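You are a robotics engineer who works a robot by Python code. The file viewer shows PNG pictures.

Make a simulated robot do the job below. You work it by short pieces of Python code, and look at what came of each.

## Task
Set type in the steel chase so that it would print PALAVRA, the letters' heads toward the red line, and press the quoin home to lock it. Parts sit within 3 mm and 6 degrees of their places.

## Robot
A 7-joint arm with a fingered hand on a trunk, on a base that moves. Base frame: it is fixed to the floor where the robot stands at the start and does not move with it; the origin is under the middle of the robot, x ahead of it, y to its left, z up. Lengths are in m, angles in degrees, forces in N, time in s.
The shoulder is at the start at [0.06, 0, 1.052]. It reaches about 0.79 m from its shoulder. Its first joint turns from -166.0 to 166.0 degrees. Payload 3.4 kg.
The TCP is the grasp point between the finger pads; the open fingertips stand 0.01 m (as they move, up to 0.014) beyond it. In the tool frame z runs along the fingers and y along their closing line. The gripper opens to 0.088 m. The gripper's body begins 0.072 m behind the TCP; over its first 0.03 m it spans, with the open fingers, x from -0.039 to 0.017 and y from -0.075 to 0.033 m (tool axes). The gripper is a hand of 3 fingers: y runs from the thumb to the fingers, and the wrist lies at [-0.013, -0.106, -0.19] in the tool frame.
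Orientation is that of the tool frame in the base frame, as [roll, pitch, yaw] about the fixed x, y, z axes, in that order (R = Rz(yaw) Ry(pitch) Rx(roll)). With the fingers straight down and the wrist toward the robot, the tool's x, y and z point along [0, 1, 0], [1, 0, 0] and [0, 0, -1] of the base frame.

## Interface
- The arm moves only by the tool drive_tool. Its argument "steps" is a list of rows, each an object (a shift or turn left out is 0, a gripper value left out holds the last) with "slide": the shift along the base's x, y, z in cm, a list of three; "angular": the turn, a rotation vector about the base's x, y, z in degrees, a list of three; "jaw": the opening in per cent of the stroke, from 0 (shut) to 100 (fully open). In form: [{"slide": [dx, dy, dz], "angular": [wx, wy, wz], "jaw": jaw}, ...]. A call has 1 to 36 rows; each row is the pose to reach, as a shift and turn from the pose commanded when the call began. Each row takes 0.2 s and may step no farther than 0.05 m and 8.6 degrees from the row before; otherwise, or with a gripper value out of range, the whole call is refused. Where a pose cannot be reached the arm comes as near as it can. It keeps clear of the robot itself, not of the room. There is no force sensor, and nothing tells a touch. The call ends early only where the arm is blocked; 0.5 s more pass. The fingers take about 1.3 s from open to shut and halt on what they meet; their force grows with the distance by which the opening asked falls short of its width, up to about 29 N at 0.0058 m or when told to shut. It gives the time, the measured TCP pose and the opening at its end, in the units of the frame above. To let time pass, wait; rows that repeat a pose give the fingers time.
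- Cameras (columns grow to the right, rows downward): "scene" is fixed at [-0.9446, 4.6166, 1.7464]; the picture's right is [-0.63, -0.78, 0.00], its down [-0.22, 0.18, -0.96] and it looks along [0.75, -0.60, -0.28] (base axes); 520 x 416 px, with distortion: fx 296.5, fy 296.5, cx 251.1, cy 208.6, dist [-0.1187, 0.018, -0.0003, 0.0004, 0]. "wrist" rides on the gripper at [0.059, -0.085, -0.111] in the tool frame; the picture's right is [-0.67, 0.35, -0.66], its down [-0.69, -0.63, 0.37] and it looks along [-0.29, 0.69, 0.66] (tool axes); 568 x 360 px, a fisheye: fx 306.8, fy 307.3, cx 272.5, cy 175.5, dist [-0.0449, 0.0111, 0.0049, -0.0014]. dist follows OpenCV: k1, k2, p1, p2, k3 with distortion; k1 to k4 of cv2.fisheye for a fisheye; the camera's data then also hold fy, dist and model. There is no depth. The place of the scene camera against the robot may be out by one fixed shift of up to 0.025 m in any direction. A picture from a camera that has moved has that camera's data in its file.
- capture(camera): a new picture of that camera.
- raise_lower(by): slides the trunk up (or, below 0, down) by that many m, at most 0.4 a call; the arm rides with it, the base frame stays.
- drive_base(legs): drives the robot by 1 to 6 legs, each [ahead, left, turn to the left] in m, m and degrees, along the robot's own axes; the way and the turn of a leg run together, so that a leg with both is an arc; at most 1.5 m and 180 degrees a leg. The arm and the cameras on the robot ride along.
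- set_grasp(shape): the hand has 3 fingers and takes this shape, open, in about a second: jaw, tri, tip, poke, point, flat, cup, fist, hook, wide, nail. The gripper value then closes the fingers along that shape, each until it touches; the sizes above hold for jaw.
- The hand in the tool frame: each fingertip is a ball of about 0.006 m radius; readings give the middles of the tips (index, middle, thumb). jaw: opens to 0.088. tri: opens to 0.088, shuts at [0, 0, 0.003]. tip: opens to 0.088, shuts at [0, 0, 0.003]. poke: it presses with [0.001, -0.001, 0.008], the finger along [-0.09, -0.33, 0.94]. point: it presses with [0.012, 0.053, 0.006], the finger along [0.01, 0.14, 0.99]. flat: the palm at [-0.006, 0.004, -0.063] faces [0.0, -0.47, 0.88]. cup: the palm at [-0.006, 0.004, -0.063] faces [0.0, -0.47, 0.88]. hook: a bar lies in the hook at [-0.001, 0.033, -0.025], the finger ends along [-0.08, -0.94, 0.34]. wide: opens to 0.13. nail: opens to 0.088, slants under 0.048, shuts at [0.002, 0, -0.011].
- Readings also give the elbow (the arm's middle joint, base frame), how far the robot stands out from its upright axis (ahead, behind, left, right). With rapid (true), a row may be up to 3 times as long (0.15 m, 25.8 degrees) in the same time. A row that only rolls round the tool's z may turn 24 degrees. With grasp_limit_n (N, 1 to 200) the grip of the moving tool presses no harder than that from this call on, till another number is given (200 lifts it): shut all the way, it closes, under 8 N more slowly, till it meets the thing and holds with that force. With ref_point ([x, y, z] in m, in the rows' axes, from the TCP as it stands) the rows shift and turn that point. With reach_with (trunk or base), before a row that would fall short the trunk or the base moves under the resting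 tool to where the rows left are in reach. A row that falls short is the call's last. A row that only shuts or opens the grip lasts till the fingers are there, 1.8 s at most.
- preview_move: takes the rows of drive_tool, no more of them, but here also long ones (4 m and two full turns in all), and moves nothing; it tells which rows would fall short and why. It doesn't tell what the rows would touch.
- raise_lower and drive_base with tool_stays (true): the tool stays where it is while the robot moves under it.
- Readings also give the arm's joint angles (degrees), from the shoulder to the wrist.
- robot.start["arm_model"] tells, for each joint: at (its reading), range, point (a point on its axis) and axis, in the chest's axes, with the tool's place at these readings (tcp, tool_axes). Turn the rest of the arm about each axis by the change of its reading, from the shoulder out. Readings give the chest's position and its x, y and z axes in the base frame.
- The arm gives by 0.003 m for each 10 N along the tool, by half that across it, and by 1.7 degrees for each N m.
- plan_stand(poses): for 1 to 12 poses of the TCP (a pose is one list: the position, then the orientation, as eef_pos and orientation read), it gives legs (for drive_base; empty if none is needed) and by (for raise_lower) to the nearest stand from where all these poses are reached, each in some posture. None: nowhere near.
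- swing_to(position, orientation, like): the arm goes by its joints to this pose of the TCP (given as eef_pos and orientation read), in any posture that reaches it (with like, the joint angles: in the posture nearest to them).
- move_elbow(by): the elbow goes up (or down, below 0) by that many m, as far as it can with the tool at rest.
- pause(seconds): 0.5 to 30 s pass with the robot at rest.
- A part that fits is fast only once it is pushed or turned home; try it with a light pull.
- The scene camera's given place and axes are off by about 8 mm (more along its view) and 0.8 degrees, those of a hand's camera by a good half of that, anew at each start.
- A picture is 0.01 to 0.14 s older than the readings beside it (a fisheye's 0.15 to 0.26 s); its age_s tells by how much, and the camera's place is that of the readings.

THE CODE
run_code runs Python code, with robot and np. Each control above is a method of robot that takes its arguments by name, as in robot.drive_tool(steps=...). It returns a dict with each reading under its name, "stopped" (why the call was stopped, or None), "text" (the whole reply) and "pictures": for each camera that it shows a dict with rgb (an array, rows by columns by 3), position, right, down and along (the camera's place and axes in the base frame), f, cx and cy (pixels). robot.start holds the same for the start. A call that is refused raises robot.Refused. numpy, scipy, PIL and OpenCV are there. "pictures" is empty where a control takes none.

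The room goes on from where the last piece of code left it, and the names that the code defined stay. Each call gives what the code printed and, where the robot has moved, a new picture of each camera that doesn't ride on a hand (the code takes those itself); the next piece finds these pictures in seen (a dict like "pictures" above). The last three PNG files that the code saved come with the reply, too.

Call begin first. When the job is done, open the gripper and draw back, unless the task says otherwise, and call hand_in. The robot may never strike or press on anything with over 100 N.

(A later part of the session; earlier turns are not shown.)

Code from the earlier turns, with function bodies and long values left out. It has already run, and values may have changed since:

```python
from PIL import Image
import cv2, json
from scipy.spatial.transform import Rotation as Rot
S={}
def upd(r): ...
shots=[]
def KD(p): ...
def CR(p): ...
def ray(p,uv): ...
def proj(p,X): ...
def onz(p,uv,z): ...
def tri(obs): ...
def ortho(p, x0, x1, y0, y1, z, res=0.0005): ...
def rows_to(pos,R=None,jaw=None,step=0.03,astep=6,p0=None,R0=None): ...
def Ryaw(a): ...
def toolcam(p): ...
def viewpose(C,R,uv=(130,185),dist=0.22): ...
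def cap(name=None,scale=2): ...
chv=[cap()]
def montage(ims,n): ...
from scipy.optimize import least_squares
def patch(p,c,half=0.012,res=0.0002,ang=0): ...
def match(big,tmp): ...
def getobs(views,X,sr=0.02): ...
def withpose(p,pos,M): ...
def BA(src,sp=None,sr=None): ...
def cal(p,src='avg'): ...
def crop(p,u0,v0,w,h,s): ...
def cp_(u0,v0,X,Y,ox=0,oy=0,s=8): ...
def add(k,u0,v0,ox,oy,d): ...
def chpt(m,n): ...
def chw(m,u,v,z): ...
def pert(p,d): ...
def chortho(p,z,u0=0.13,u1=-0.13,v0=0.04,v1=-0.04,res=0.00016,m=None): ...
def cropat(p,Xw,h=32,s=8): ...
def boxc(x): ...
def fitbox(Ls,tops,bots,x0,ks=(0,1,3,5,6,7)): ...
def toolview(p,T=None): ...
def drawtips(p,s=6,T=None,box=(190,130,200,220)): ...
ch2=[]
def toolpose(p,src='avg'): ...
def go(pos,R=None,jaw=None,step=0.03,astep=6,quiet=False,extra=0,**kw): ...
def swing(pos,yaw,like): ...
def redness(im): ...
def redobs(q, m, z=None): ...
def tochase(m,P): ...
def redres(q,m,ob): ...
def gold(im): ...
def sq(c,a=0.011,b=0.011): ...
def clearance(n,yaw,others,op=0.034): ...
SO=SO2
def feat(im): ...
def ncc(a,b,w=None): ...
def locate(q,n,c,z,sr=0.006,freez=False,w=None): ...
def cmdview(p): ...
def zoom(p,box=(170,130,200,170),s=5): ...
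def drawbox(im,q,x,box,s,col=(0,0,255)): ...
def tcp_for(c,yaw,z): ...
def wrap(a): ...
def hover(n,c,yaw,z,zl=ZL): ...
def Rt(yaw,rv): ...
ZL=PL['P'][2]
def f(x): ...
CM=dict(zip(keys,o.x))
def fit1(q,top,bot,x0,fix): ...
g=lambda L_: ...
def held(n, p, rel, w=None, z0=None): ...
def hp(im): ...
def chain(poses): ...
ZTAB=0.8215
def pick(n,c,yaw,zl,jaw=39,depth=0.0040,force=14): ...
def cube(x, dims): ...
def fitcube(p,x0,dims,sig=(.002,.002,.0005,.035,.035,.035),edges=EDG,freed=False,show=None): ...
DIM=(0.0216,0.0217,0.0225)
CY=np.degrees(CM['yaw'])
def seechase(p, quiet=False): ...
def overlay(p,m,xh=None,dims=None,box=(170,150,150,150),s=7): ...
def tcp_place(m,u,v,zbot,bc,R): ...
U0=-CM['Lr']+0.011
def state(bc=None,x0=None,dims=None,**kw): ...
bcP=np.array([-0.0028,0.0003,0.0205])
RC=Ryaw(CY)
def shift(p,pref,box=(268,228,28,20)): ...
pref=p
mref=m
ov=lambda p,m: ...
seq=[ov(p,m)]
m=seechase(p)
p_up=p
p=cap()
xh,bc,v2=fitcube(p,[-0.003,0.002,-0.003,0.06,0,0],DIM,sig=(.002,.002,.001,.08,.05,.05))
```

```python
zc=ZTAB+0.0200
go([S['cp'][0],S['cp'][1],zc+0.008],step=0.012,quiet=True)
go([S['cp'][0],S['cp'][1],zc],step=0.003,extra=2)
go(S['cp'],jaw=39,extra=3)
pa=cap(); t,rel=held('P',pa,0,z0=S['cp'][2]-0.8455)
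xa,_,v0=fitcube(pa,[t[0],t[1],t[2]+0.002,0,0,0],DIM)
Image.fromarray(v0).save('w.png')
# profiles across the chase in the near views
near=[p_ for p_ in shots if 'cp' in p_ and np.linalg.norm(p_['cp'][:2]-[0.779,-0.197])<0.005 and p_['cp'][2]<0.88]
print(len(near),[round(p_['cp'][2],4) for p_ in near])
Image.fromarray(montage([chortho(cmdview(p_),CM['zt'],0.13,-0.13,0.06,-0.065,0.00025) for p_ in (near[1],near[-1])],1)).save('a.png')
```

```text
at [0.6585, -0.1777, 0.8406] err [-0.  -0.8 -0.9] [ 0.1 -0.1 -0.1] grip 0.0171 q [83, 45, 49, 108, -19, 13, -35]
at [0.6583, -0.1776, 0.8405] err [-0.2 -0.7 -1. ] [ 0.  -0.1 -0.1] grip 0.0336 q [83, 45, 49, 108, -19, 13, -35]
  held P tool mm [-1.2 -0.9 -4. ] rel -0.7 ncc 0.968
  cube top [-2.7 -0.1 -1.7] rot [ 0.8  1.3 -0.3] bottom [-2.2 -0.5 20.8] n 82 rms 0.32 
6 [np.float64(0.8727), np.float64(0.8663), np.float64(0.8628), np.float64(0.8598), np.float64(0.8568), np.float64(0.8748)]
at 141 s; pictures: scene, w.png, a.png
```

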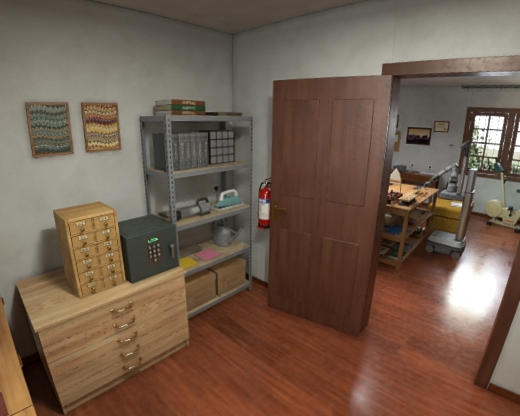

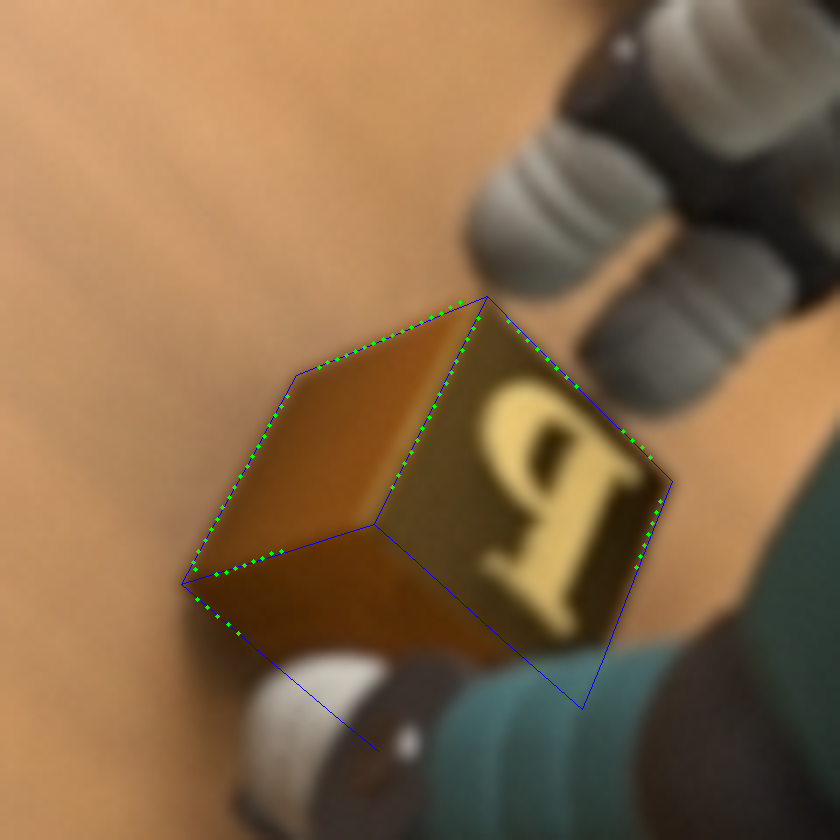

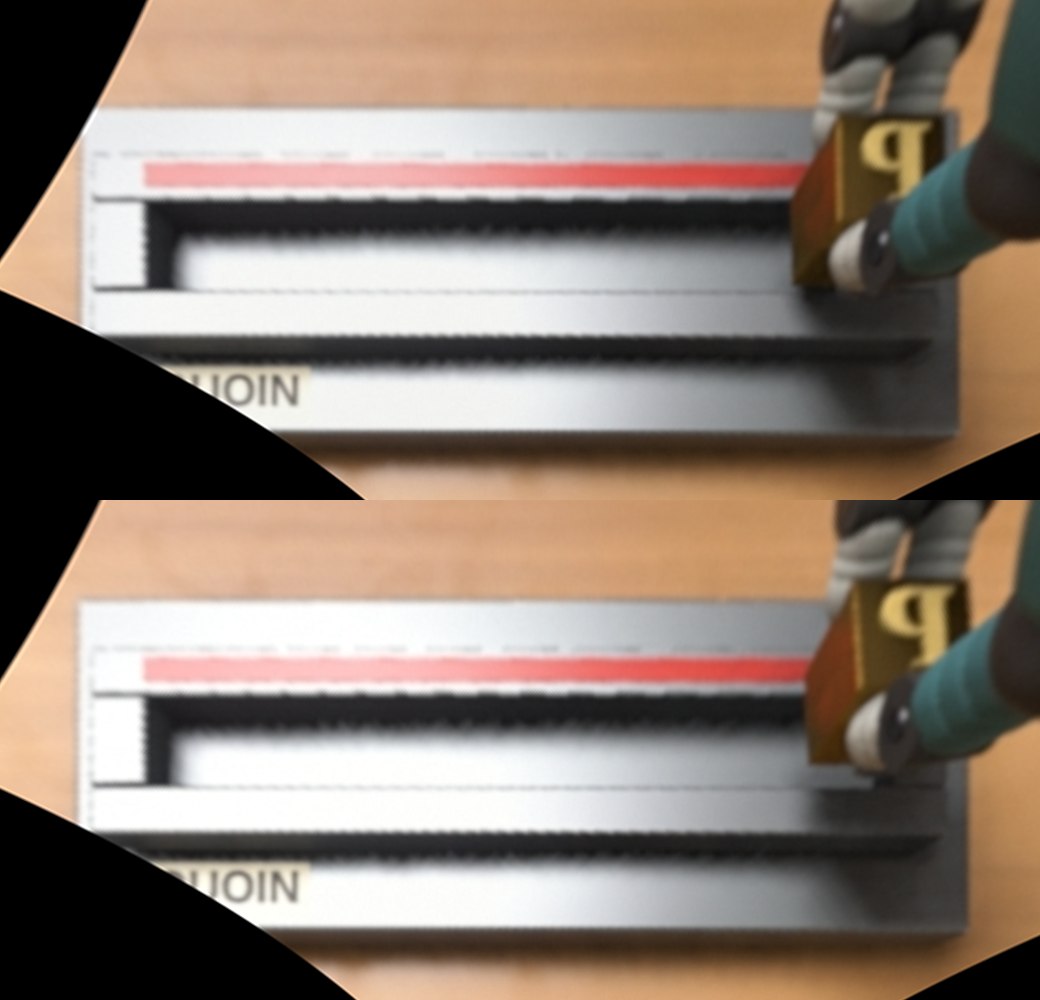

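```python
go(S['cp'],jaw=0,extra=3,grasp_limit_n=20); print(S['r']['fingertips'])
go(S['cp']+[0,0,0.035],step=0.008,extra=1)
pc=cap(); xh,bc,v2=fitcube(pc,[-0.0028,0.0003,-0.0019,0,0,0],DIM); Image.fromarray(v2).save('w.png')
def sample(q,m,U,V,z):
    c,s=np.cos(m['yaw']),np.sin(m['yaw'])
    P=np.stack([(m['x']+c*V-s*U).ravel(),(m['y']+s*V+c*U).ravel(),np.full(U.size,z)],1); uv=proj(q,P)
    ok=(uv[:,0]>2).all() and (uv[:,0]<565).all() and (uv[:,1]>2).all() and (uv[:,1]<357).all()
    uv=uv.astype(np.float32); return cv2.remap(q['rgb'],uv[:,0].reshape(U.shape),uv[:,1].reshape(U.shape),cv2.INTER_CUBIC).astype(float),ok
OFF={}
def edefs(m): return {'pf':('v',m['Wf'],'zp',+1),'gi':('v',m['g'],'zt',-1),'on':('v',-m['Wo'],'zt',+1*-1),'pn':('v',-m['Wn'],'zp',-1),'pr':('u',-m['Lp'],'zp',-1),'pl':('u',m['Lp'],'zp',+1)}
def edgeobs(q,m,usort):
    out=[]; res=0.0001; t=np.arange(-0.0035,0.00351,res); al=np.arange(-0.003,0.0031,0.0005)
    for name,(ax,val,zk,sg) in edefs(m).items():
        # sg: direction (along ax) in which the blue channel falls
        if ax=='v': pos=[u for u in np.arange(-0.1,0.101,0.0125) if (u>usort+0.03 or name=='pn') and not(name=='gi' and u>0.08)]
        else: pos=[-0.038,-0.032] if name=='pr' else [-0.03,-0.015,0,0.015,0.03]
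        for w in pos:
            A,T=np.meshgrid(al+w,t+val); im,ok=sample(q,m,*((A,T) if ax=='v' else (T,A)),m[zk])
            if not ok: continue
            pr=(im[...,2].mean(1)/255)**2.2
            if name=='pr': pr=-(im[...,0].mean(1)/255)**2.2
            g=-sg*(pr[8:]-pr[:-8]); i=g.argmax()
            if not 3<i<len(g)-4 or g[i]<0.02: continue
            wt=np.clip(g-0.6*g[i],0,None); wt[np.abs(np.arange(len(g))-i)>10]=0; tt=(wt*t[4:-4]).sum()/wt.sum()+val
            out.append((name,ax,zk,proj(q,chw(m,*((w,tt) if ax=='v' else (tt,w)),m[zk]))[0]))
    return out
def mkm(x):
    m=dict(CM); c=chw(CM,x[0],x[1],0); m['x'],m['y']=c[0],c[1]; m['yaw']=CM['yaw']+x[2]; m['zt']=CM['zt']+x[3]; m['zp']=CM['zp']+x[3]; return m
def eres(q,m,eo):
    D=edefs(m); return np.array([(tochase(m,onz(q,uv,m[zk]))[0][1 if ax=='v' else 0]-D[n][1]-OFF.get(n,0))/0.0003 for n,ax,zk,uv in eo])
def track(p,quiet=False,x0=None):
    q=cmdview(p); us=tochase(CM,p['cp'])[0][0]; x=np.zeros(4) if x0 is None else np.array(x0)
    for it in range(2):
        m=mkm(x); ob=[o for o in redobs(q,m) if o[0]=='e' and o[1]==1 or o[0]=='c' and o[1]>us+0.015]; eo=edgeobs(q,m,us)
        o=least_squares(lambda x:np.r_[redres(q,mkm(x),ob),eres(q,mkm(x),eo),x/np.array([.003,.003,.02,.003])],x,x_scale=.001,loss='soft_l1'); x=o.x
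    m=mkm(x); r=eres(q,m,eo)*0.3; rr=redres(q,m,ob)*0.3
    d={n:round(float(np.median([ri for ri,e in zip(r,eo) if e[0]==n])),2) for n in edefs(m) if any(e[0]==n for e in eo)}
    if not quiet: print('  track du,dv,dyaw,dz',np.round(x*[1000,1000,57.3,1000],2),d,'red',np.round(np.median(rr),2),[round(a,2) for a,b in zip(rr,ob) if b[0]=='e'])
    m['dx']=x; return m
for p_ in near+[chv[0],chv[1],ch2[6]]: track(p_)
```

```text
at [0.6583, -0.1777, 0.8403] err [-0.2 -0.8 -1.2] [ 0.  -0.1 -0.1] grip 0.0167 q [83, 45, 49, 108, -19, 13, -35]
[[0.0059, 0.0146, 0.0018], [-0.0095, 0.0154, 0.003], [-0.0002, -0.0139, 0.0018]]
at [0.6591, -0.1769, 0.8767] err [0.6 0.  0.2] [ 0.  -0.1 -0.1] grip 0.0167 q [86, 41, 54, 108, -16, 18, -34]
  cube top [-2.9  1.9 -1.6] rot [0.7 2.4 1. ] bottom [-1.9  1.6 20.9] n 78 rms 0.35 
  track du,dv,dyaw,dz [ 0.92  0.09 -0.05 -1.45] {'pf': -0.5, 'gi': 0.36, 'on': 0.03, 'pn': 0.15, 'pr': -1.07, 'pl': 0.12} red -0.03 [np.float64(0.68)]
  track du,dv,dyaw,dz [ 1.26 -0.34 -0.03 -0.89] {'pf': -0.52, 'gi': 0.32, 'on': 0.03, 'pn': 0.16, 'pr': -1.09, 'pl': 0.2} red -0.01 [np.float64(0.54)]
  track du,dv,dyaw,dz [ 0.56  0.14 -0.01 -1.66] {'pf': -0.5, 'gi': 0.29, 'on': 0.05, 'pn': 0.17, 'pr': -1.29, 'pl': 0.21} red -0.04 [np.float64(0.46)]
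  track du,dv,dyaw,dz [ 0.36 -0.08 -0.04 -3.66] {'pf': -0.46, 'gi': 0.25, 'on': 0.03, 'pn': 0.18, 'pr': -1.04, 'pl': 0.24} red -0.02 [np.float64(0.29)]
  track du,dv,dyaw,dz [-0.04 -0.64 -0.04 -4.88] {'pf': -0.46, 'gi': 0.4, 'on': 0.03, 'pn': 0.14, 'pr': -0.89, 'pl': 0.81} red -0.02 [np.float64(0.98)]
  track du,dv,dyaw,dz [ 0.25 -0.09  0.01  0.51] {'pf': -0.48, 'gi': 0.41, 'on': 0.03, 'pn': 0.16, 'pr': -1.1, 'pl': 0.12} red -0.05 [np.float64(0.62)]
  track du,dv,dyaw,dz [ 0.51  1.07 -0.23  0.97] {'pf': -0.57, 'gi': 0.49, 'on': 0.07, 'pn': 0.08, 'pr': -1.39, 'pl': 0.12} red -0.03 [np.float64(0.74)]
  track du,dv,dyaw,dz [ 1.21  0.89 -0.33 -1.22] {'pf': -0.42, 'gi': 0.6, 'on': 0.02, 'pn': -0.02, 'pl': -0.08} red 0.18 [np.float64(0.26)]
  track du,dv,dyaw,dz [ 1.06  0.76  0.02 -1.38] {'pf': -0.36, 'gi': 0.33, 'on': -0.03, 'pn': 0.1, 'pr': -1.71, 'pl': 0.07} red -0.04 [np.float64(0.36)]
at 145 s; pictures: scene, w.png
```

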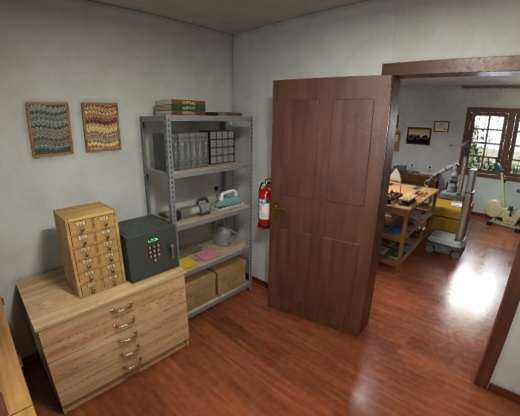

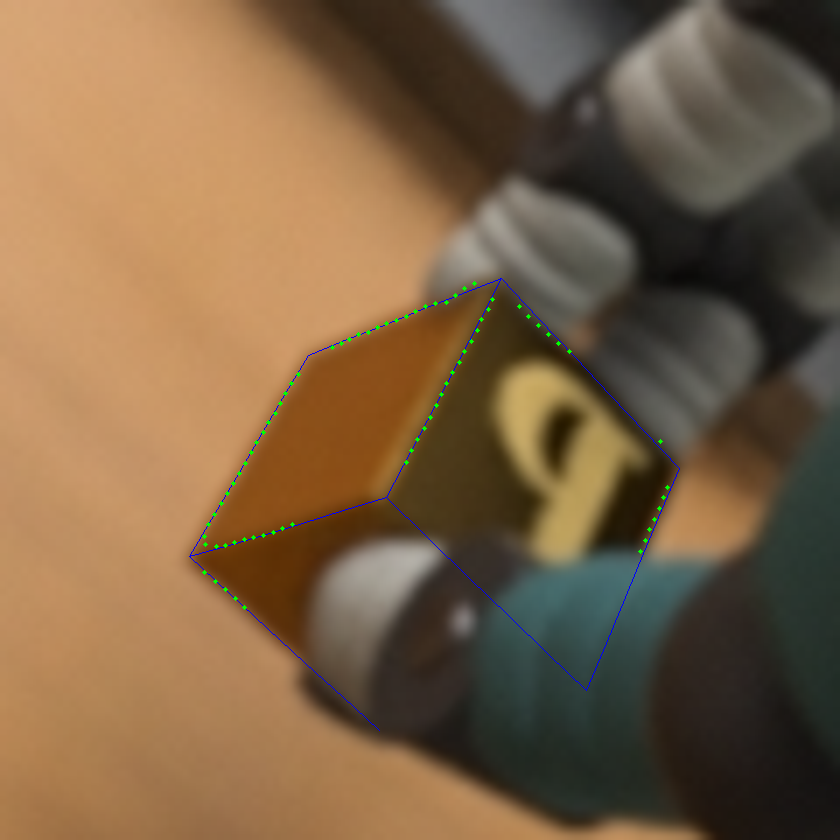

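```python
OFF.update(pf=-0.0005,gi=0.00033,on=0.00003,pn=0.00016,pr=-0.0011,pl=0.00015)
def where(p,m,bc):
    c=tochase(m,p['cp']+p['cR']@bc)[0]; c[2]-=m['zt']; return c
def rect(p,m,u,hw=0.045):
    im=chortho(cmdview(p),m['zt'],u+hw+0.01,u-hw+0.01,0.035,-0.025,0.0001,m).copy()
    for v in (m['g'],-m['g']): y=int(round((0.035-v)/0.0001)); cv2.line(im,(0,y),(im.shape[1],y),(0,255,0),1)
    for du in (0.011,-0.011): x=int(round((hw+0.01-du)/0.0001)); cv2.line(im,(x,200),(x,500),(0,255,255),1)
    return im
def approach(u,bc,R,v=0.0001):
    go(tcp_place(CM,u,v,max(S['cp'][2]-0.02,0.875),bc,R),R,step=0.02,quiet=True)
    go(tcp_place(CM,u,v,CM['zt']+0.016,bc,R),step=0.01,quiet=True)
    go(tcp_place(CM,u,v,CM['zt']+0.005,bc,R),step=0.005,extra=2,quiet=True)
    p=cap(); m=track(p,True); print('  at',np.round(where(p,m,bc)*1000,1),np.round(m['dx']*[1000,1000,57.3,1000],2))
    go(tcp_place(m,u,v,m['zt']+0.001,bc,R),step=0.003,extra=2)
    p=cap(); m=track(p,True); print('  at',np.round(where(p,m,bc)*1000,1),np.round(m['dx']*[1000,1000,57.3,1000],2))
    return p,m
bcP=np.array([-0.0023,0.0016,0.0208]); RP=Ryaw(CY+0.7)
print(np.degrees(Rot.from_matrix(Ryaw(0)@Rot.from_rotvec([0,0,np.radians(1)]).as_matrix()@Ryaw(0).T).as_rotvec()))
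p,m=approach(U0+0.003,bcP,RP)
Image.fromarray(rect(p,m,U0+0.003)).save('w.png')
```

```text
[ 1.2246468e-16  0.0000000e+00 -1.0000000e+00]
  at [-78.8   0.2   5.9] [-0.12 -0.31  0.12 -0.92]
at [0.7793, -0.1991, 0.8657] err [ 0.8 -0.5  0.5] [ 0.2  0.  -0.2] grip 0.0162 q [61, 59, 43, 71, -20, 31, -32]
  at [-78.9   0.1   0.7] [-0.14 -0.37  0.17 -0.64]
at 150 s; pictures: scene, w.png
```

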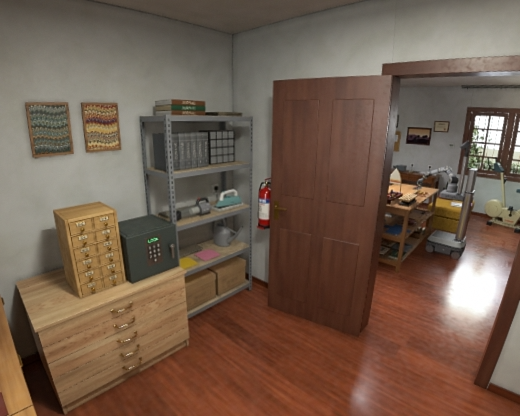

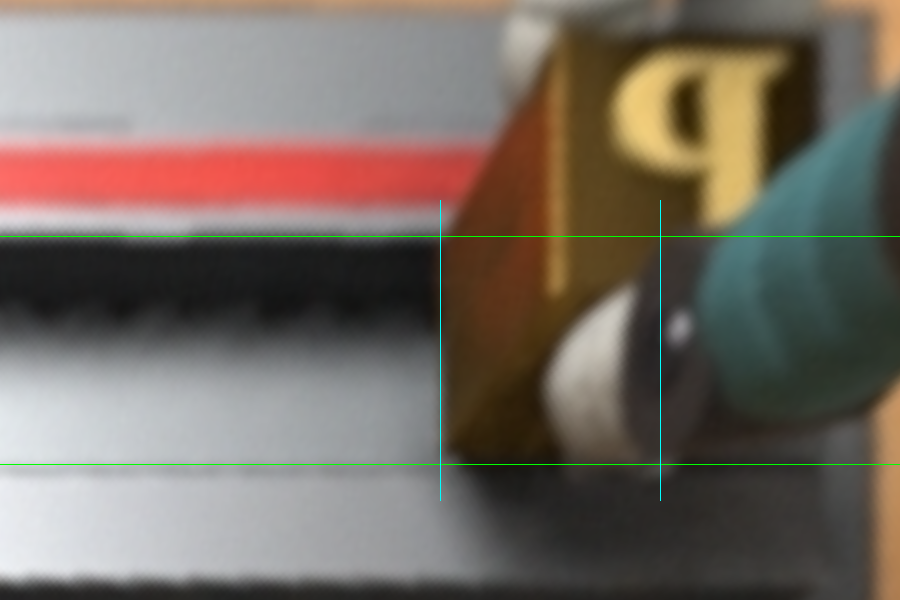

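```python
def descend(p,m,u,bc,R,zs=(-0.002,-0.0045,-0.007,-0.0092),v=0.0001,sbox=(268,226,28,20)):
    pref=p; mref=m
    for dz in zs:
        go(tcp_place(mref,u,v,mref['zt']+dz,bc,R),step=0.002,extra=2,quiet=True)
        p=cap(); m=track(p,True,mref['dx']); sh=shift(p,pref,sbox); w=where(p,m,bc)
        print('  aim',dz*1000,'is',np.round(w*1000,1),'shift',sh,'eef err',np.round((S['pos']-S['cp'])*1000,1))
        if w[2]-dz>0.0011 or np.abs(sh[:2]).max()>2.0: print('  MEETS SOMETHING'); return p,m,False
    return p,m,True
pref,mref=p,m
p,m,ok=descend(pref,mref,U0+0.003,bcP,RP)
Image.fromarray(montage([rect(p,m,U0+0.003),cv2.resize(zoom(p,(180,180,150,100),6),(900,600))[:, :rect(p,m,U0).shape[1]][:rect(p,m,U0).shape[0]]],2)).save('w.png')
```

```text
aim -2.0 is [-79.1   0.4  -2.2] shift [ 0.02 -0.09  1.  ] eef err [0.5 0.6 0.6]
  aim -4.5 is [-79.    0.5  -4.5] shift [ 0.04 -0.08  1.  ] eef err [ 0.7 -0.5  0.8]
  aim -7.0 is [-79.6   0.4  -6.5] shift [ 0.05 -0.1   1.  ] eef err [2.1 0.2 0.4]
  aim -9.2 is [-79.2   0.5  -9. ] shift [ 0.09 -0.01  0.99] eef err [-0.2  0.3  1.1]
at 153 s; pictures: scene, w.png
```

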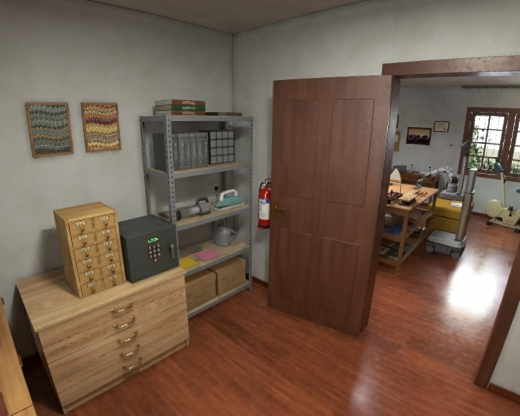

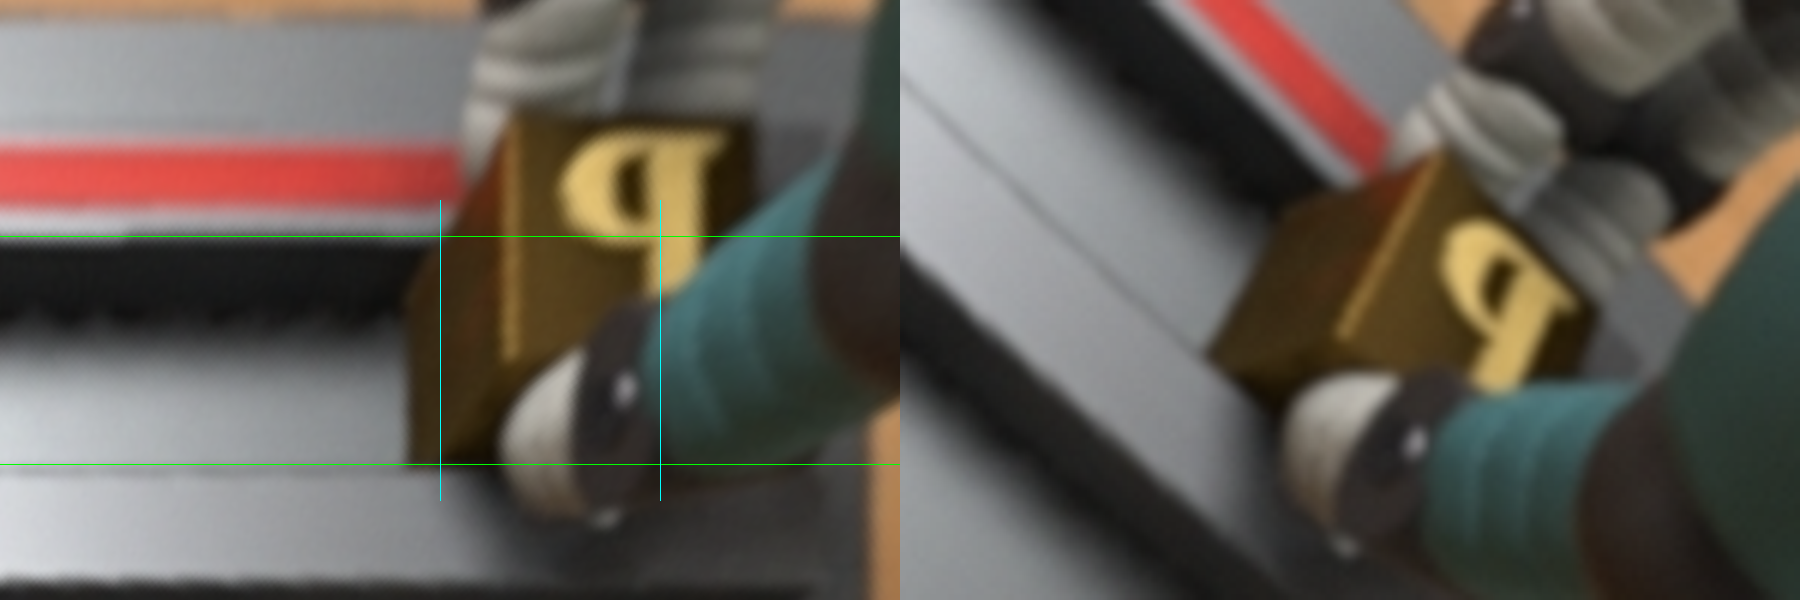

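```python
def slide(pref,mref,us,z,bc,R,v=0.0001,sbox=(268,226,28,20),lim=0.45):
    for u in us:
        go(tcp_place(mref,u,v,mref['zt']+z,bc,R),step=0.002,extra=2,quiet=True)
        p=cap(); m=track(p,True,mref['dx']); sh=shift(p,pref,sbox); w=where(p,m,bc)
        print('  aim u',round(u*1000,1),'is',np.round(w*1000,1),'shift',sh)
        if np.abs(sh[:2]).max()>lim: print('  touch'); break
    return p,m,u
p,m,u=slide(p,mref,[U0+0.0015,U0+0.0005,U0-0.0003,U0-0.001,U0-0.0017],-0.0095,bcP,RP)
```

```text
aim u -80.5 is [-80.6   0.7  -9.7] shift [-0.04  0.03  1.  ]
  aim u -81.5 is [-81.1   0.5  -9.7] shift [-0.01 -0.12  1.  ]
  aim u -82.3 is [-82.6   0.4  -9.7] shift [-0.07 -0.18  1.  ]
  aim u -83.0 is [-82.8   0.3  -9.5] shift [-0.13 -0.13  1.  ]
  aim u -83.7 is [-83.    0.4  -9.6] shift [-0.27 -0.3   1.  ]
at 157 s; pictures: scene
```

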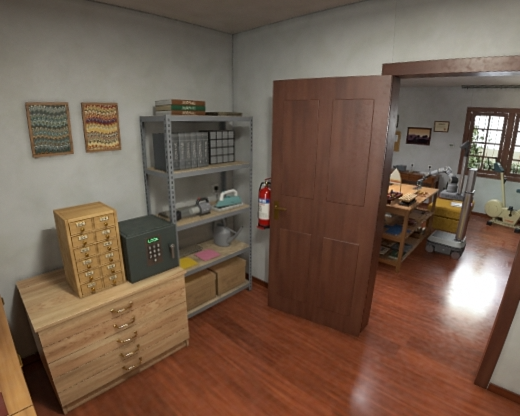

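```python
def release(mref,u,bc,R,v=0.0001,z=-0.0106,jaw=36):
    go(tcp_place(mref,u,v,mref['zt']+z,bc,R),step=0.002,extra=2,quiet=True)
    p=cap(); m=track(p,True,mref['dx']); print('  release at',np.round(where(p,m,bc)*1000,1))
    go(S['cp'],jaw=jaw,extra=3,quiet=True); p1=cap()
    go(S['cp']+[0,0,0.012],step=0.004,quiet=True); go(S['cp']+[0,0,0.03],step=0.012,quiet=True)
    return p,p1
ZLC=lambda m: m['zp']+0.0240
def inspect(ns,us,yaw=None,du=-0.045,save='w.png'):
    # camera about above the row
    uc=np.mean(us); P=chw(CM,uc+du-0.01,0.045,0.91); go(P,RC,extra=2,quiet=True); p=cap(); m=track(p,True); q=cmdview(p)
    for n,u in zip(ns,us):
        c0=chw(m,u,0,0); c,z,s=locate(q,n,[c0[0],c0[1],np.degrees(m['yaw'])],ZLC(m),sr=0.004)
        t=tochase(m,[c[0],c[1],0])[0]; print('  ',n,'u,v',np.round(t[:2]*1000,2),'turn',round(wrap(c[2]-np.degrees(m['yaw'])),1),'ncc',round(s,3))
    Image.fromarray(chortho(q,ZLC(m)-0.002,0.12,-0.12,0.04,-0.04,0.00016,m)).save(save); return p,m
pr0,pr1=release(mref,-0.0825,bcP,RP)
p,m=inspect(['P'],[-0.082])
Image.fromarray(p['rgb']).resize((1136,720),Image.BICUBIC).save('a.png')
```

```text
release at [-82.8   0.4  -9.8]
Traceback (most recent call last):
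  File "code50", line 17, in <module>
    p,m=inspect(['P'],[-0.082])
        ~~~~~~~^^^^^^^^^^^^^^^^
  File "code50", line 11, in inspect
    uc=np.mean(us); P=chw(CM,uc+du-0.01,0.045,0.91); go(P,RC,extra=2,quiet=True); p=cap(); m=track(p,True); q=cmdview(p)
                                                     ~~^^^^^^^^^^^^^^^^^^^^^^^^^
  File "code25", line 16, in go
    if not t.startswith('every row is in reach'): raise RuntimeError(t)
                                                  ^^^^^^^^^^^^^^^^^^^^^
RuntimeError: would fall short: row 3, 4, 5 (row 3: the arm is stretched; short by 0.005 m and 0.0 degrees; no clear posture reaches the last pose from here; it does with the base 0.1 m ahead and 0.0 to the left; it does with the tool turned by [-9.0, -12.0, 0.0] degrees about the base axes; with reach_with the robot looks for a place from which the rows are in reach)
fingertips at the last pose, as now bent (base frame): [[0.853, -0.245, 0.907], [0.855, -0.26, 0.907], [0.809, -0.255, 0.907]]
at 162 s; pictures: scene
```

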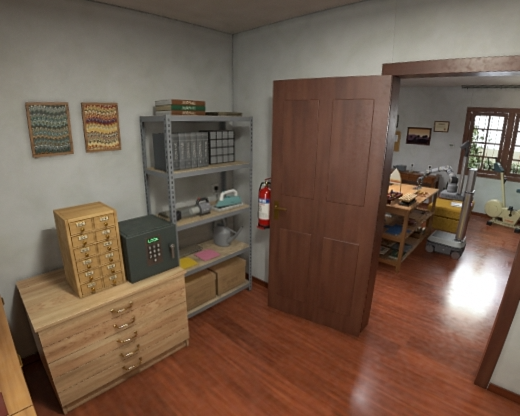

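```python
def inspect(ns,us,uh=None,vh=0.01,z=0.91,save='w.png'):
    uh=min(us)-0.04 if uh is None else uh
    go(chw(CM,uh,vh,z),RC,jaw=100,extra=2,quiet=True); p=cap(); m=track(p,True); q=cmdview(p); out=[]
    for n,u in zip(ns,us):
        c0=chw(m,u,0,0); c,z_,s=locate(q,n,[c0[0],c0[1],np.degrees(m['yaw'])],ZLC(m),sr=0.004)
        t=tochase(m,[c[0],c[1],0])[0]; out.append(t[0]); print('  ',n,'u,v',np.round(t[:2]*1000,2),'turn',round(wrap(c[2]-np.degrees(m['yaw'])),1),'ncc',round(s,3))
    Image.fromarray(chortho(q,ZLC(m)-0.002,0.12,-0.12,0.04,-0.04,0.00016,m)).save(save); return p,m,out
p,m,out=inspect(['P'],[-0.082])
Image.fromarray(p['rgb']).resize((1136,720),Image.BICUBIC).save('a.png')
```

```text
P u,v [-81.05   0.68] turn -1.2 ncc 0.986
at 163 s; pictures: scene, w.png, a.png
```

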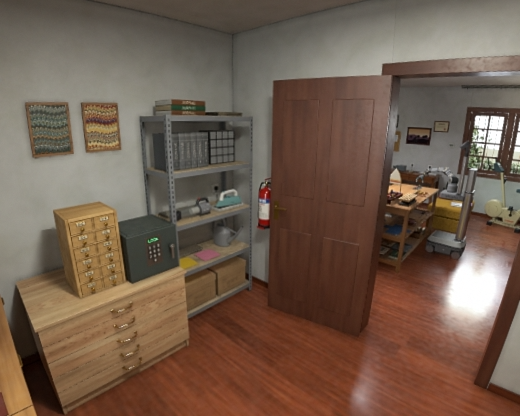

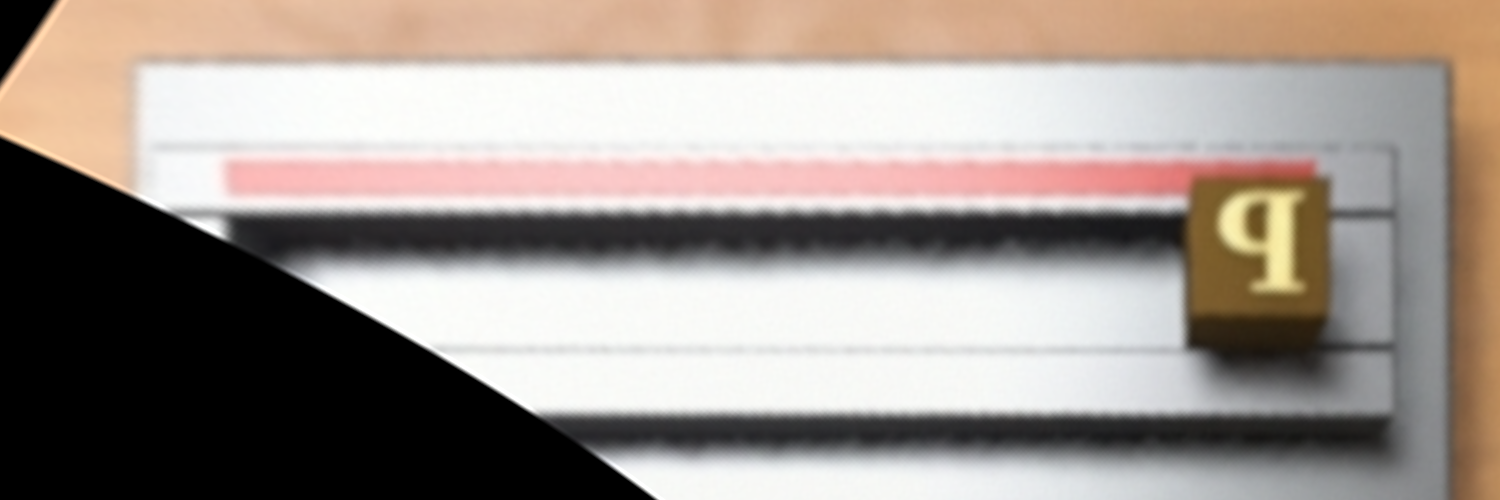

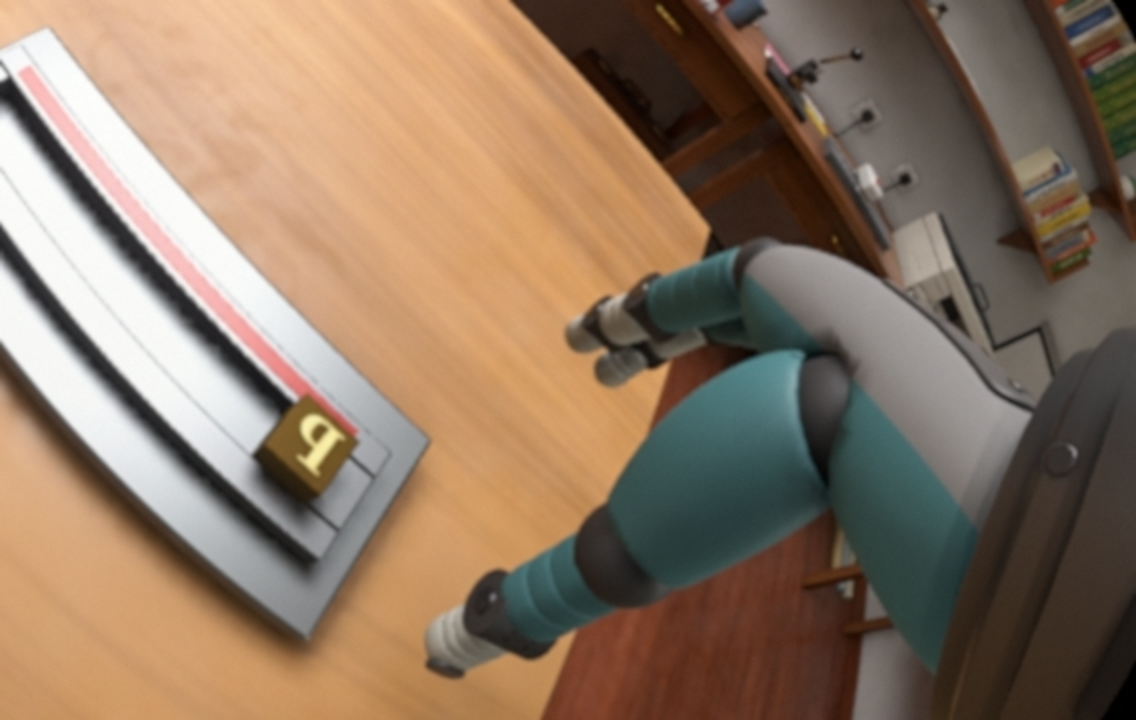

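```python
def pick(n,c,yaw,zl,jaw=39,depth=0.0040,force=20,off=0.0):
    c=np.array(c,float); o=Ryaw(yaw)@np.array([0,off,0])
    go(tcp_for(c,yaw,max(S['cp'][2],zl+0.035)),Ryaw(yaw),jaw=jaw,quiet=True)
    go(tcp_for(c,yaw,zl+0.013)+o+Ryaw(yaw)@np.array([0,-0.004,0]),step=0.015,quiet=True,extra=2)
    p=cap(); c2,_,s=locate(cmdview(p),n,c,zl); print('  hover d',np.round((c2-c)*[1000,1000,1],1),round(s,3))
    if np.linalg.norm(c2[:2]-c[:2])>0.004 or s<0.8: raise RuntimeError('sort not where expected')
    c[:2]=(c[:2]+c2[:2])/2
    go(tcp_for(c,yaw,zl+0.009)+o,step=0.009,quiet=True)
    go(tcp_for(c,yaw,zl-depth)+o,step=0.007,extra=2)
    pa=cap(); c2,_,s=locate(cmdview(pa),n,c,zl); print('  low d',np.round((c2-c)*[1000,1000,1],1),round(s,3))
    t,rel=held(n,pa,wrap(c[2]-yaw),z0=-depth)
    if abs(t[0]+0.0018)>0.002 or abs(t[1])>0.0025:
        d=Ryaw(yaw)@np.array([t[0]+0.0018,t[1],0]); go(S['cp']+d*0.8,extra=2,quiet=True); pa=cap(); t,rel=held(n,pa,rel,z0=-depth)
    go(S['cp'],jaw=0,extra=3,grasp_limit_n=force,quiet=True)
    go(S['cp']+[0,0,0.012],step=0.006,quiet=True)
    go(S['cp']+[0,0,0.035],step=0.012,extra=1); print('  ',S['r']['fingertips'])
    pc=cap()
    return pa,pc
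def totray(n,yaw,like):
    go(S['cp']+[0,0,max(0,0.97-S['cp'][2])],quiet=True)
    swing(tcp_for(SO[n],yaw,0.97),yaw,like)
totray('A1',-10.7,[-15,15,0,110,-35,35,60])
pa,pc=pick('A1',SO['A1'],-10.7,ZL,jaw=36,off=0.0008)
Image.fromarray(montage([zoom(p,(190,150,140,140),6) for p in (pa,pc)],2)).save('w.png')
```

```text
swung [0.6473, 0.2289, 0.9702] [179.8, 0.1, 79.2] [-26.0, 12.4, 2.9, 110.3, -45.0, 38.4, 77.0] None
  hover d [-1.4  0.4  0.1] 0.979
at [0.6472, 0.2278, 0.8482] err [-0.1 -0.7  0.6] [ 0.   0.  -0.1] grip 0.032 q [-34, 29, -6, 114, -68, 25, 106]
  low d [-0.  -0.4 -0. ] 0.98
  held A1 tool mm [-1.9 -0.8 -4. ] rel 0.0 ncc 0.98
at [0.6483, 0.2277, 0.8944] err [ 1.  -0.8 -0.2] [-0.  -0.1 -0.1] grip 0.016 q [-30, 21, -2, 114, -58, 30, 94]
   [[0.0041, 0.0127, 0.0029], [-0.0095, 0.014, 0.003], [0.0007, -0.015, 0.0017]]
at 177 s; pictures: scene, w.png
```

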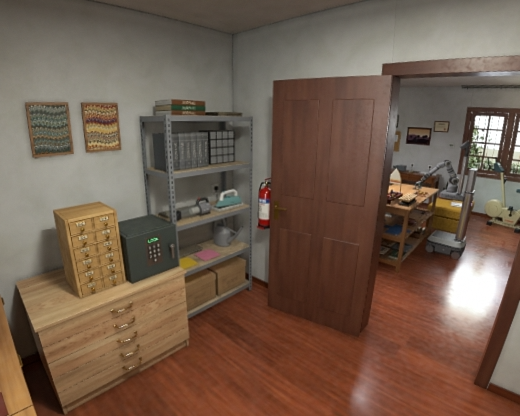

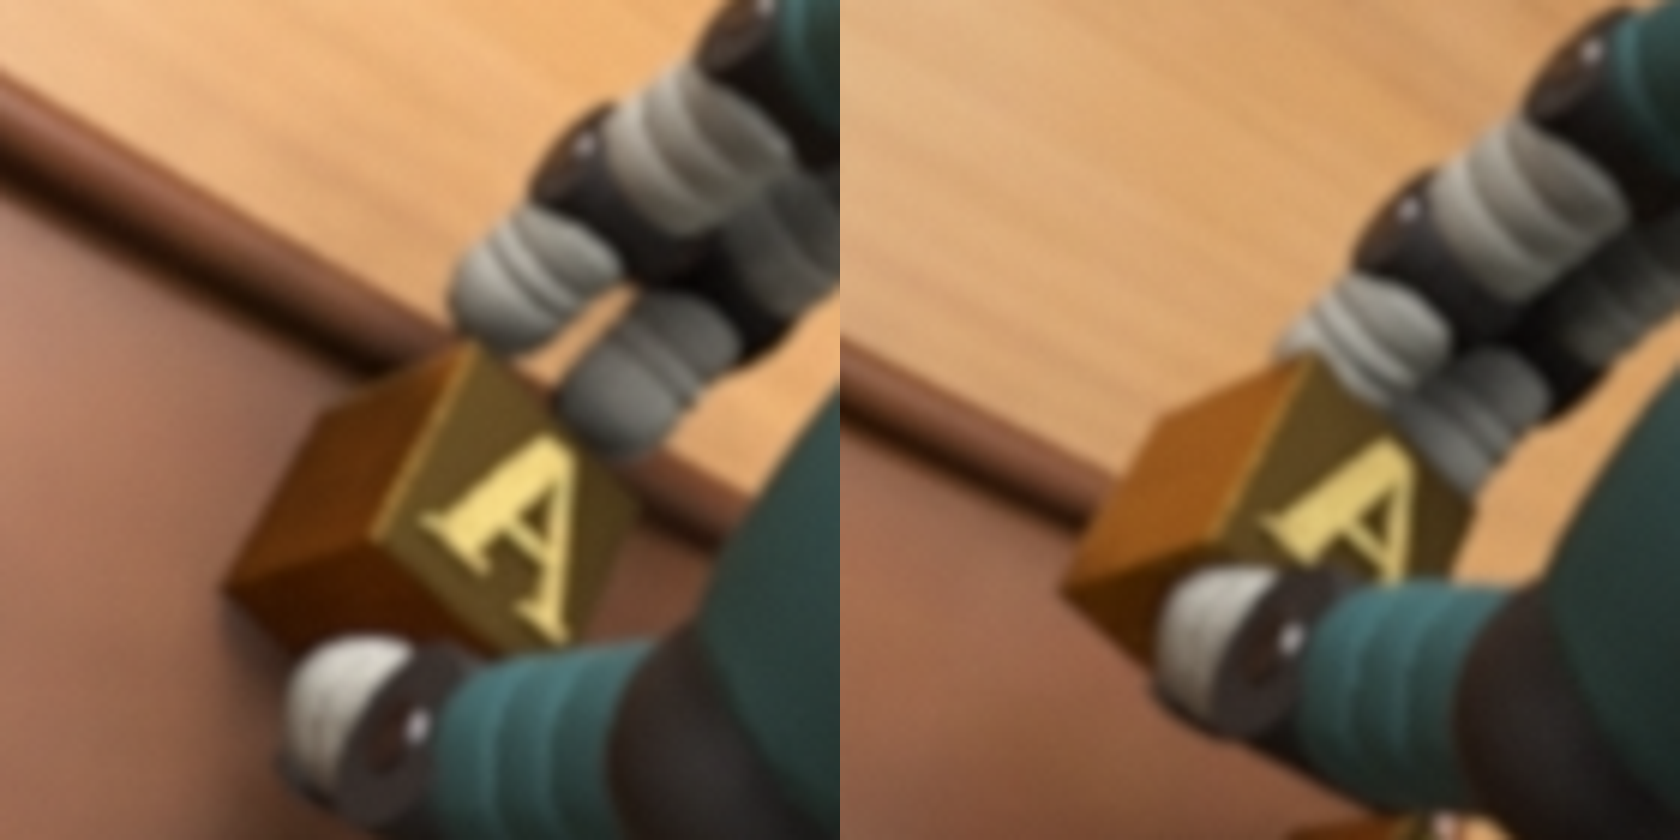

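```python
def tochase_measure(x0=(-0.0025,0.0005,-0.0019,0,0,0),dims=None,**kw):
    go([S['cp'][0],S['cp'][1],0.905],quiet=True)
    go([0.66,-0.02,0.905],Ryaw(CY),step=0.025,astep=5,quiet=True)
    go([0.6585,-0.15,0.8765],step=0.025,extra=2)
    p=cap(); xh,bc,vis=fitcube(p,x0,dims or DIM,**kw); return p,xh,bc,vis
def plan(xh,bc):
    rx=xh[3]-np.radians(0.7); rx=rx if abs(rx)>np.radians(1.2) else 0
    R=Ryaw(CY)@Rot.from_rotvec([-rx,0,-xh[5]*0.7]).as_matrix()
    b=bc+np.array([-0.0004,0,-0.0001]); return b,R
ph,xh,bc,vis=tochase_measure(); b,R=plan(xh,bc)
uA=-0.082+0.022
pref,mref=approach(uA+0.004,b,R)
Image.fromarray(vis).save('a.png'); Image.fromarray(rect(pref,mref,uA+0.004)).save('w.png')
```

```text
at [0.6579, -0.1501, 0.8752] err [-0.6 -0.1 -1.3] [-0.   0.2  0.2] grip 0.0159 q [86, 40, 56, 112, -25, 16, -24]
  cube top [-2.9 -0.2 -1.3] rot [ 1.3  0.9 -1.1] bottom [-2.6 -0.8 21.2] n 82 rms 0.37 
  at [-56.3  -0.2   5.1] [ 0.31  0.45 -0.1  -0.15]
at [0.7787, -0.1736, 0.8664] err [0.2 0.7 0.1] [-0.2  0.2 -0.2] grip 0.0159 q [61, 57, 45, 77, -27, 27, -21]
  at [-55.6   0.4   1.4] [-0.09  0.11 -0.08 -0.58]
at 187 s; pictures: scene, a.png, w.png
```

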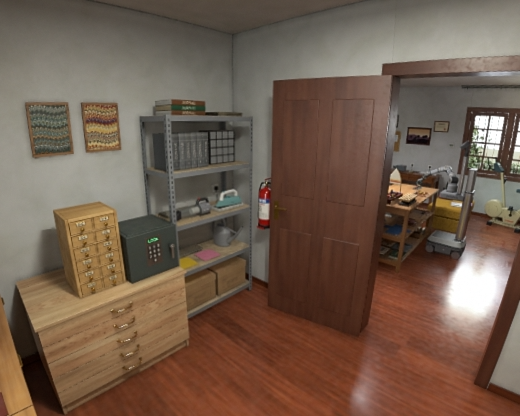

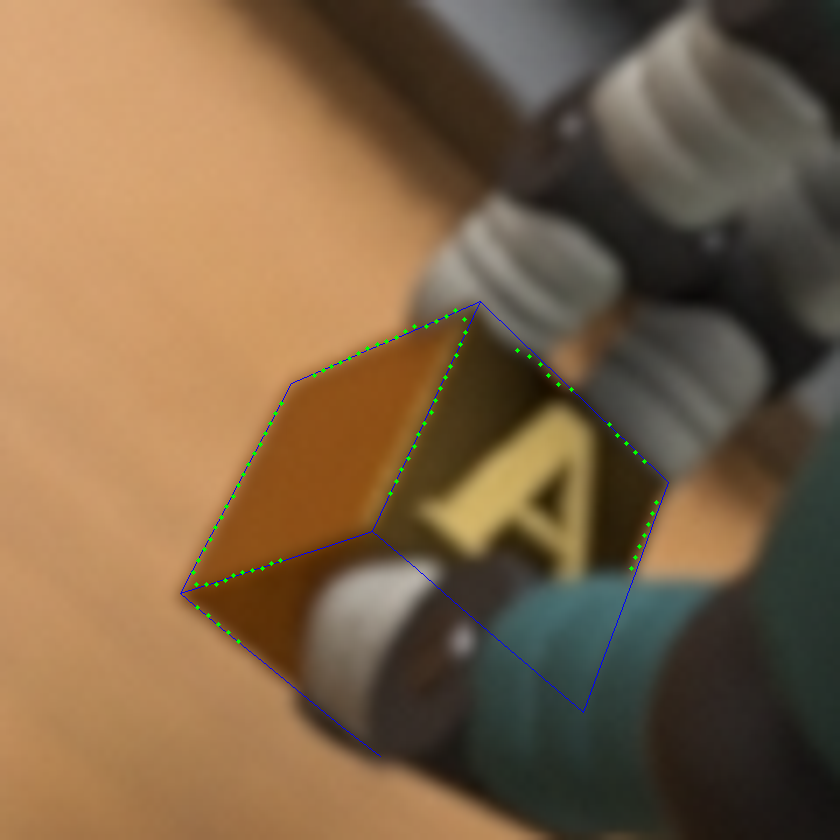

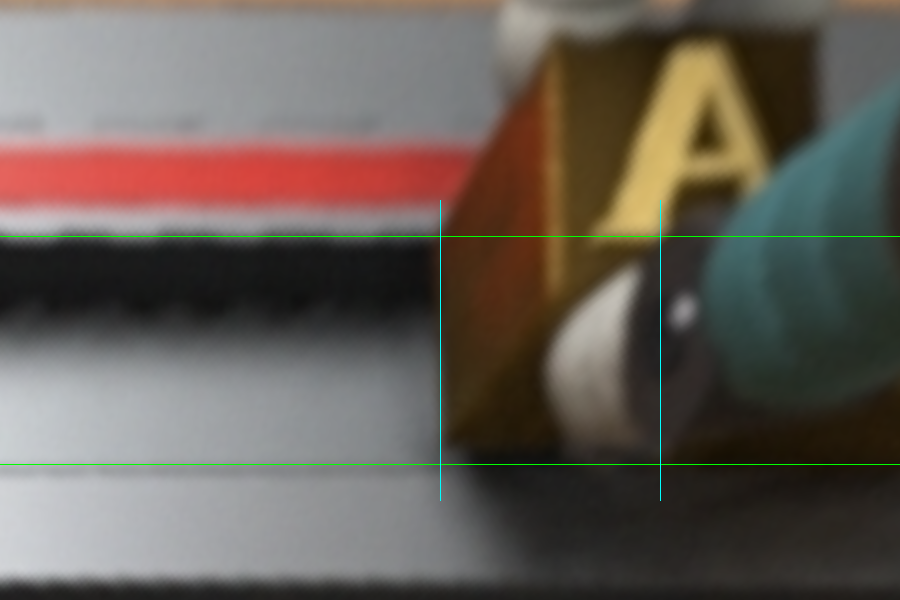

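```python
p,m=pref,track(pref,True)
p,m,ok=descend(pref,mref,uA+0.004,b,R)
if ok: p,m,u=slide(p,mref,[uA+0.002,uA+0.001,uA+0.0002,uA-0.0006,uA-0.0013,uA-0.002],-0.0095,b,R)
Image.fromarray(rect(p,m,uA)).save('w.png')
```

```text
aim -2.0 is [-55.8   0.2  -1.5] shift [0.02 0.   1.  ] eef err [0.5 0.1 1.4]
  aim -4.5 is [-56.    0.1  -4.8] shift [0.03 0.02 0.97] eef err [ 1.  -0.   0.9]
  aim -7.0 is [-56.6  -0.   -7. ] shift [0.08 0.   0.96] eef err [-1.6  0.3 -0.9]
  aim -9.2 is [-57.    0.1  -9.5] shift [0.17 0.08 0.94] eef err [ 0.9 -1.4  1. ]
  aim u -58.0 is [-58.2   0.2  -9.5] shift [-1.37 -0.79  0.99]
  touch
at 192 s; pictures: scene, w.png
```

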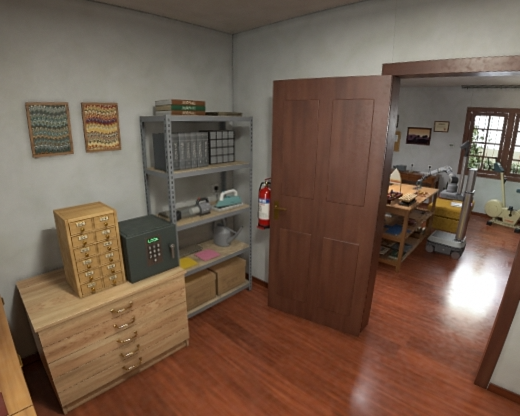

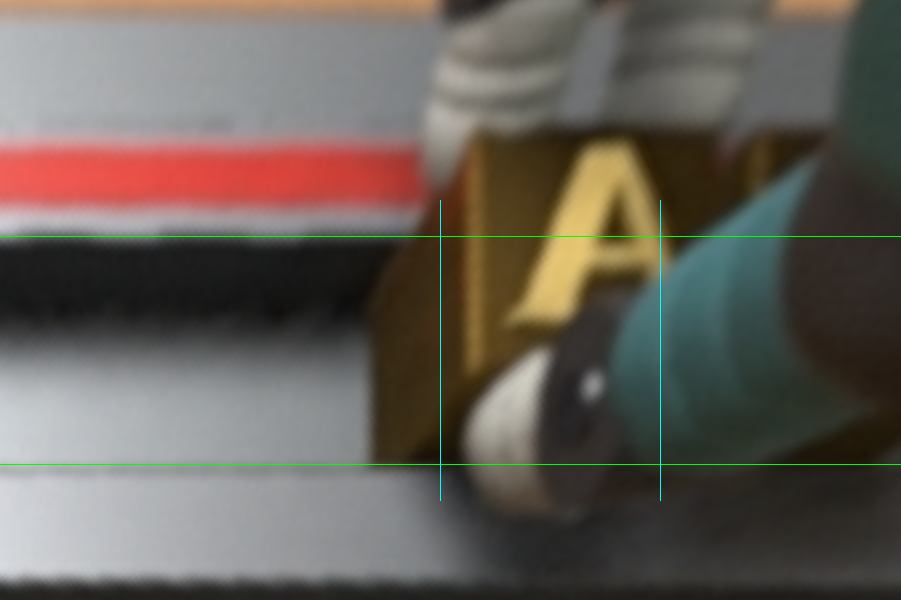

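```python
p_a=p
go(tcp_place(mref,uA+0.002,0.0001,mref['zt']-0.0078,b,R),step=0.002,extra=2,quiet=True)
p_b=cap(); m=track(p_b,True); print(np.round(where(p_b,m,b)*1000,1),shift(p_b,pref,(268,226,28,20)))
p,m,u=slide(p_b,mref,[uA+0.0005,uA-0.001],-0.0078,b,R,lim=0.6)
Image.fromarray(montage([zoom(q_,(230,180,110,110),5) for q_ in (p_a,p_b,p)],3)).save('w.png')
```

```text
[-58.4   0.3  -9.3] [-1.37 -0.54  0.93]
  aim u -59.5 is [-60.    0.2  -8.8] shift [ 0.04 -0.09  1.  ]
  aim u -61.0 is [-61.3   0.3  -8.4] shift [ 0.02 -0.09  1.  ]
at 194 s; pictures: scene, w.png
```

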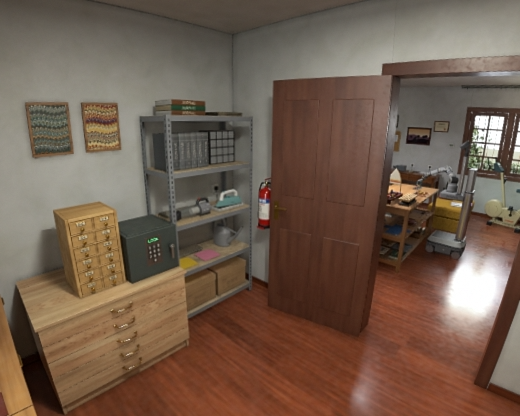

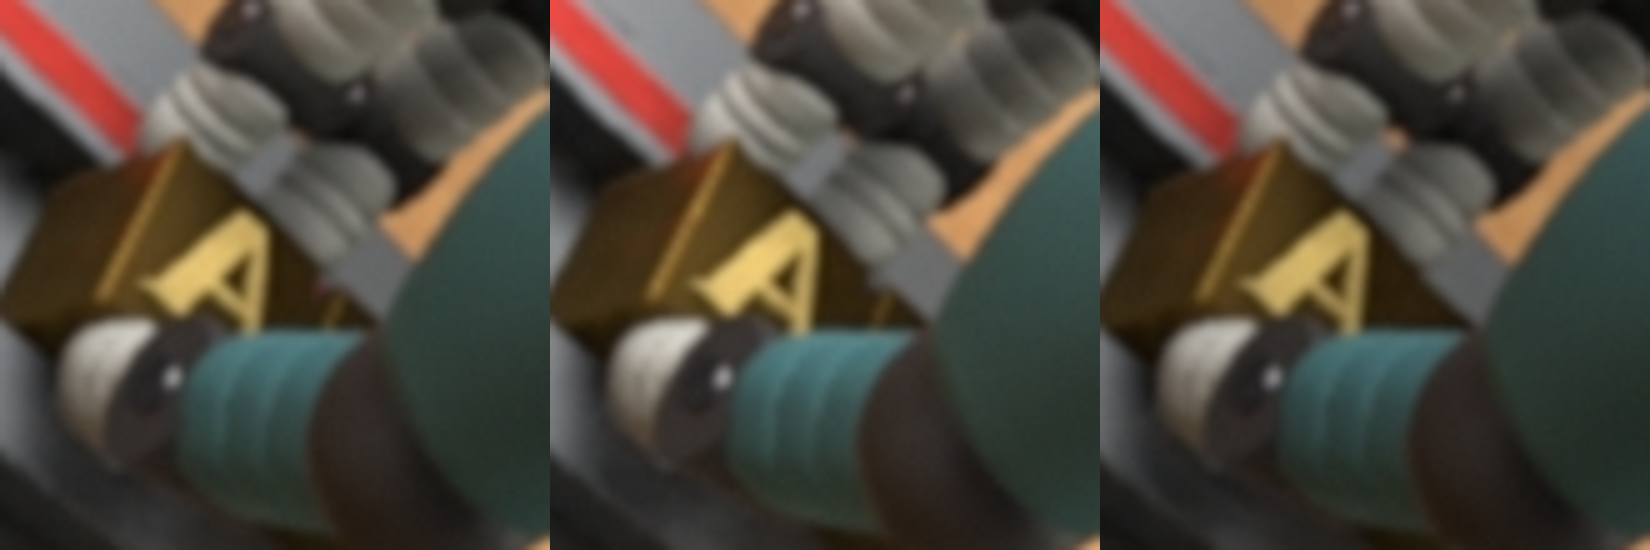

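```python
p,m,u=slide(p_b,mref,[uA-0.0018,uA-0.0026,uA-0.0034],-0.0082,b,R,lim=0.3)
```

```text
aim u -61.8 is [-61.5   0.7  -9. ] shift [-0.02  0.01  1.  ]
  aim u -62.6 is [-60.6   0.6  -8.8] shift [0.93 0.7  0.99]
  touch
at 196 s; pictures: scene
```

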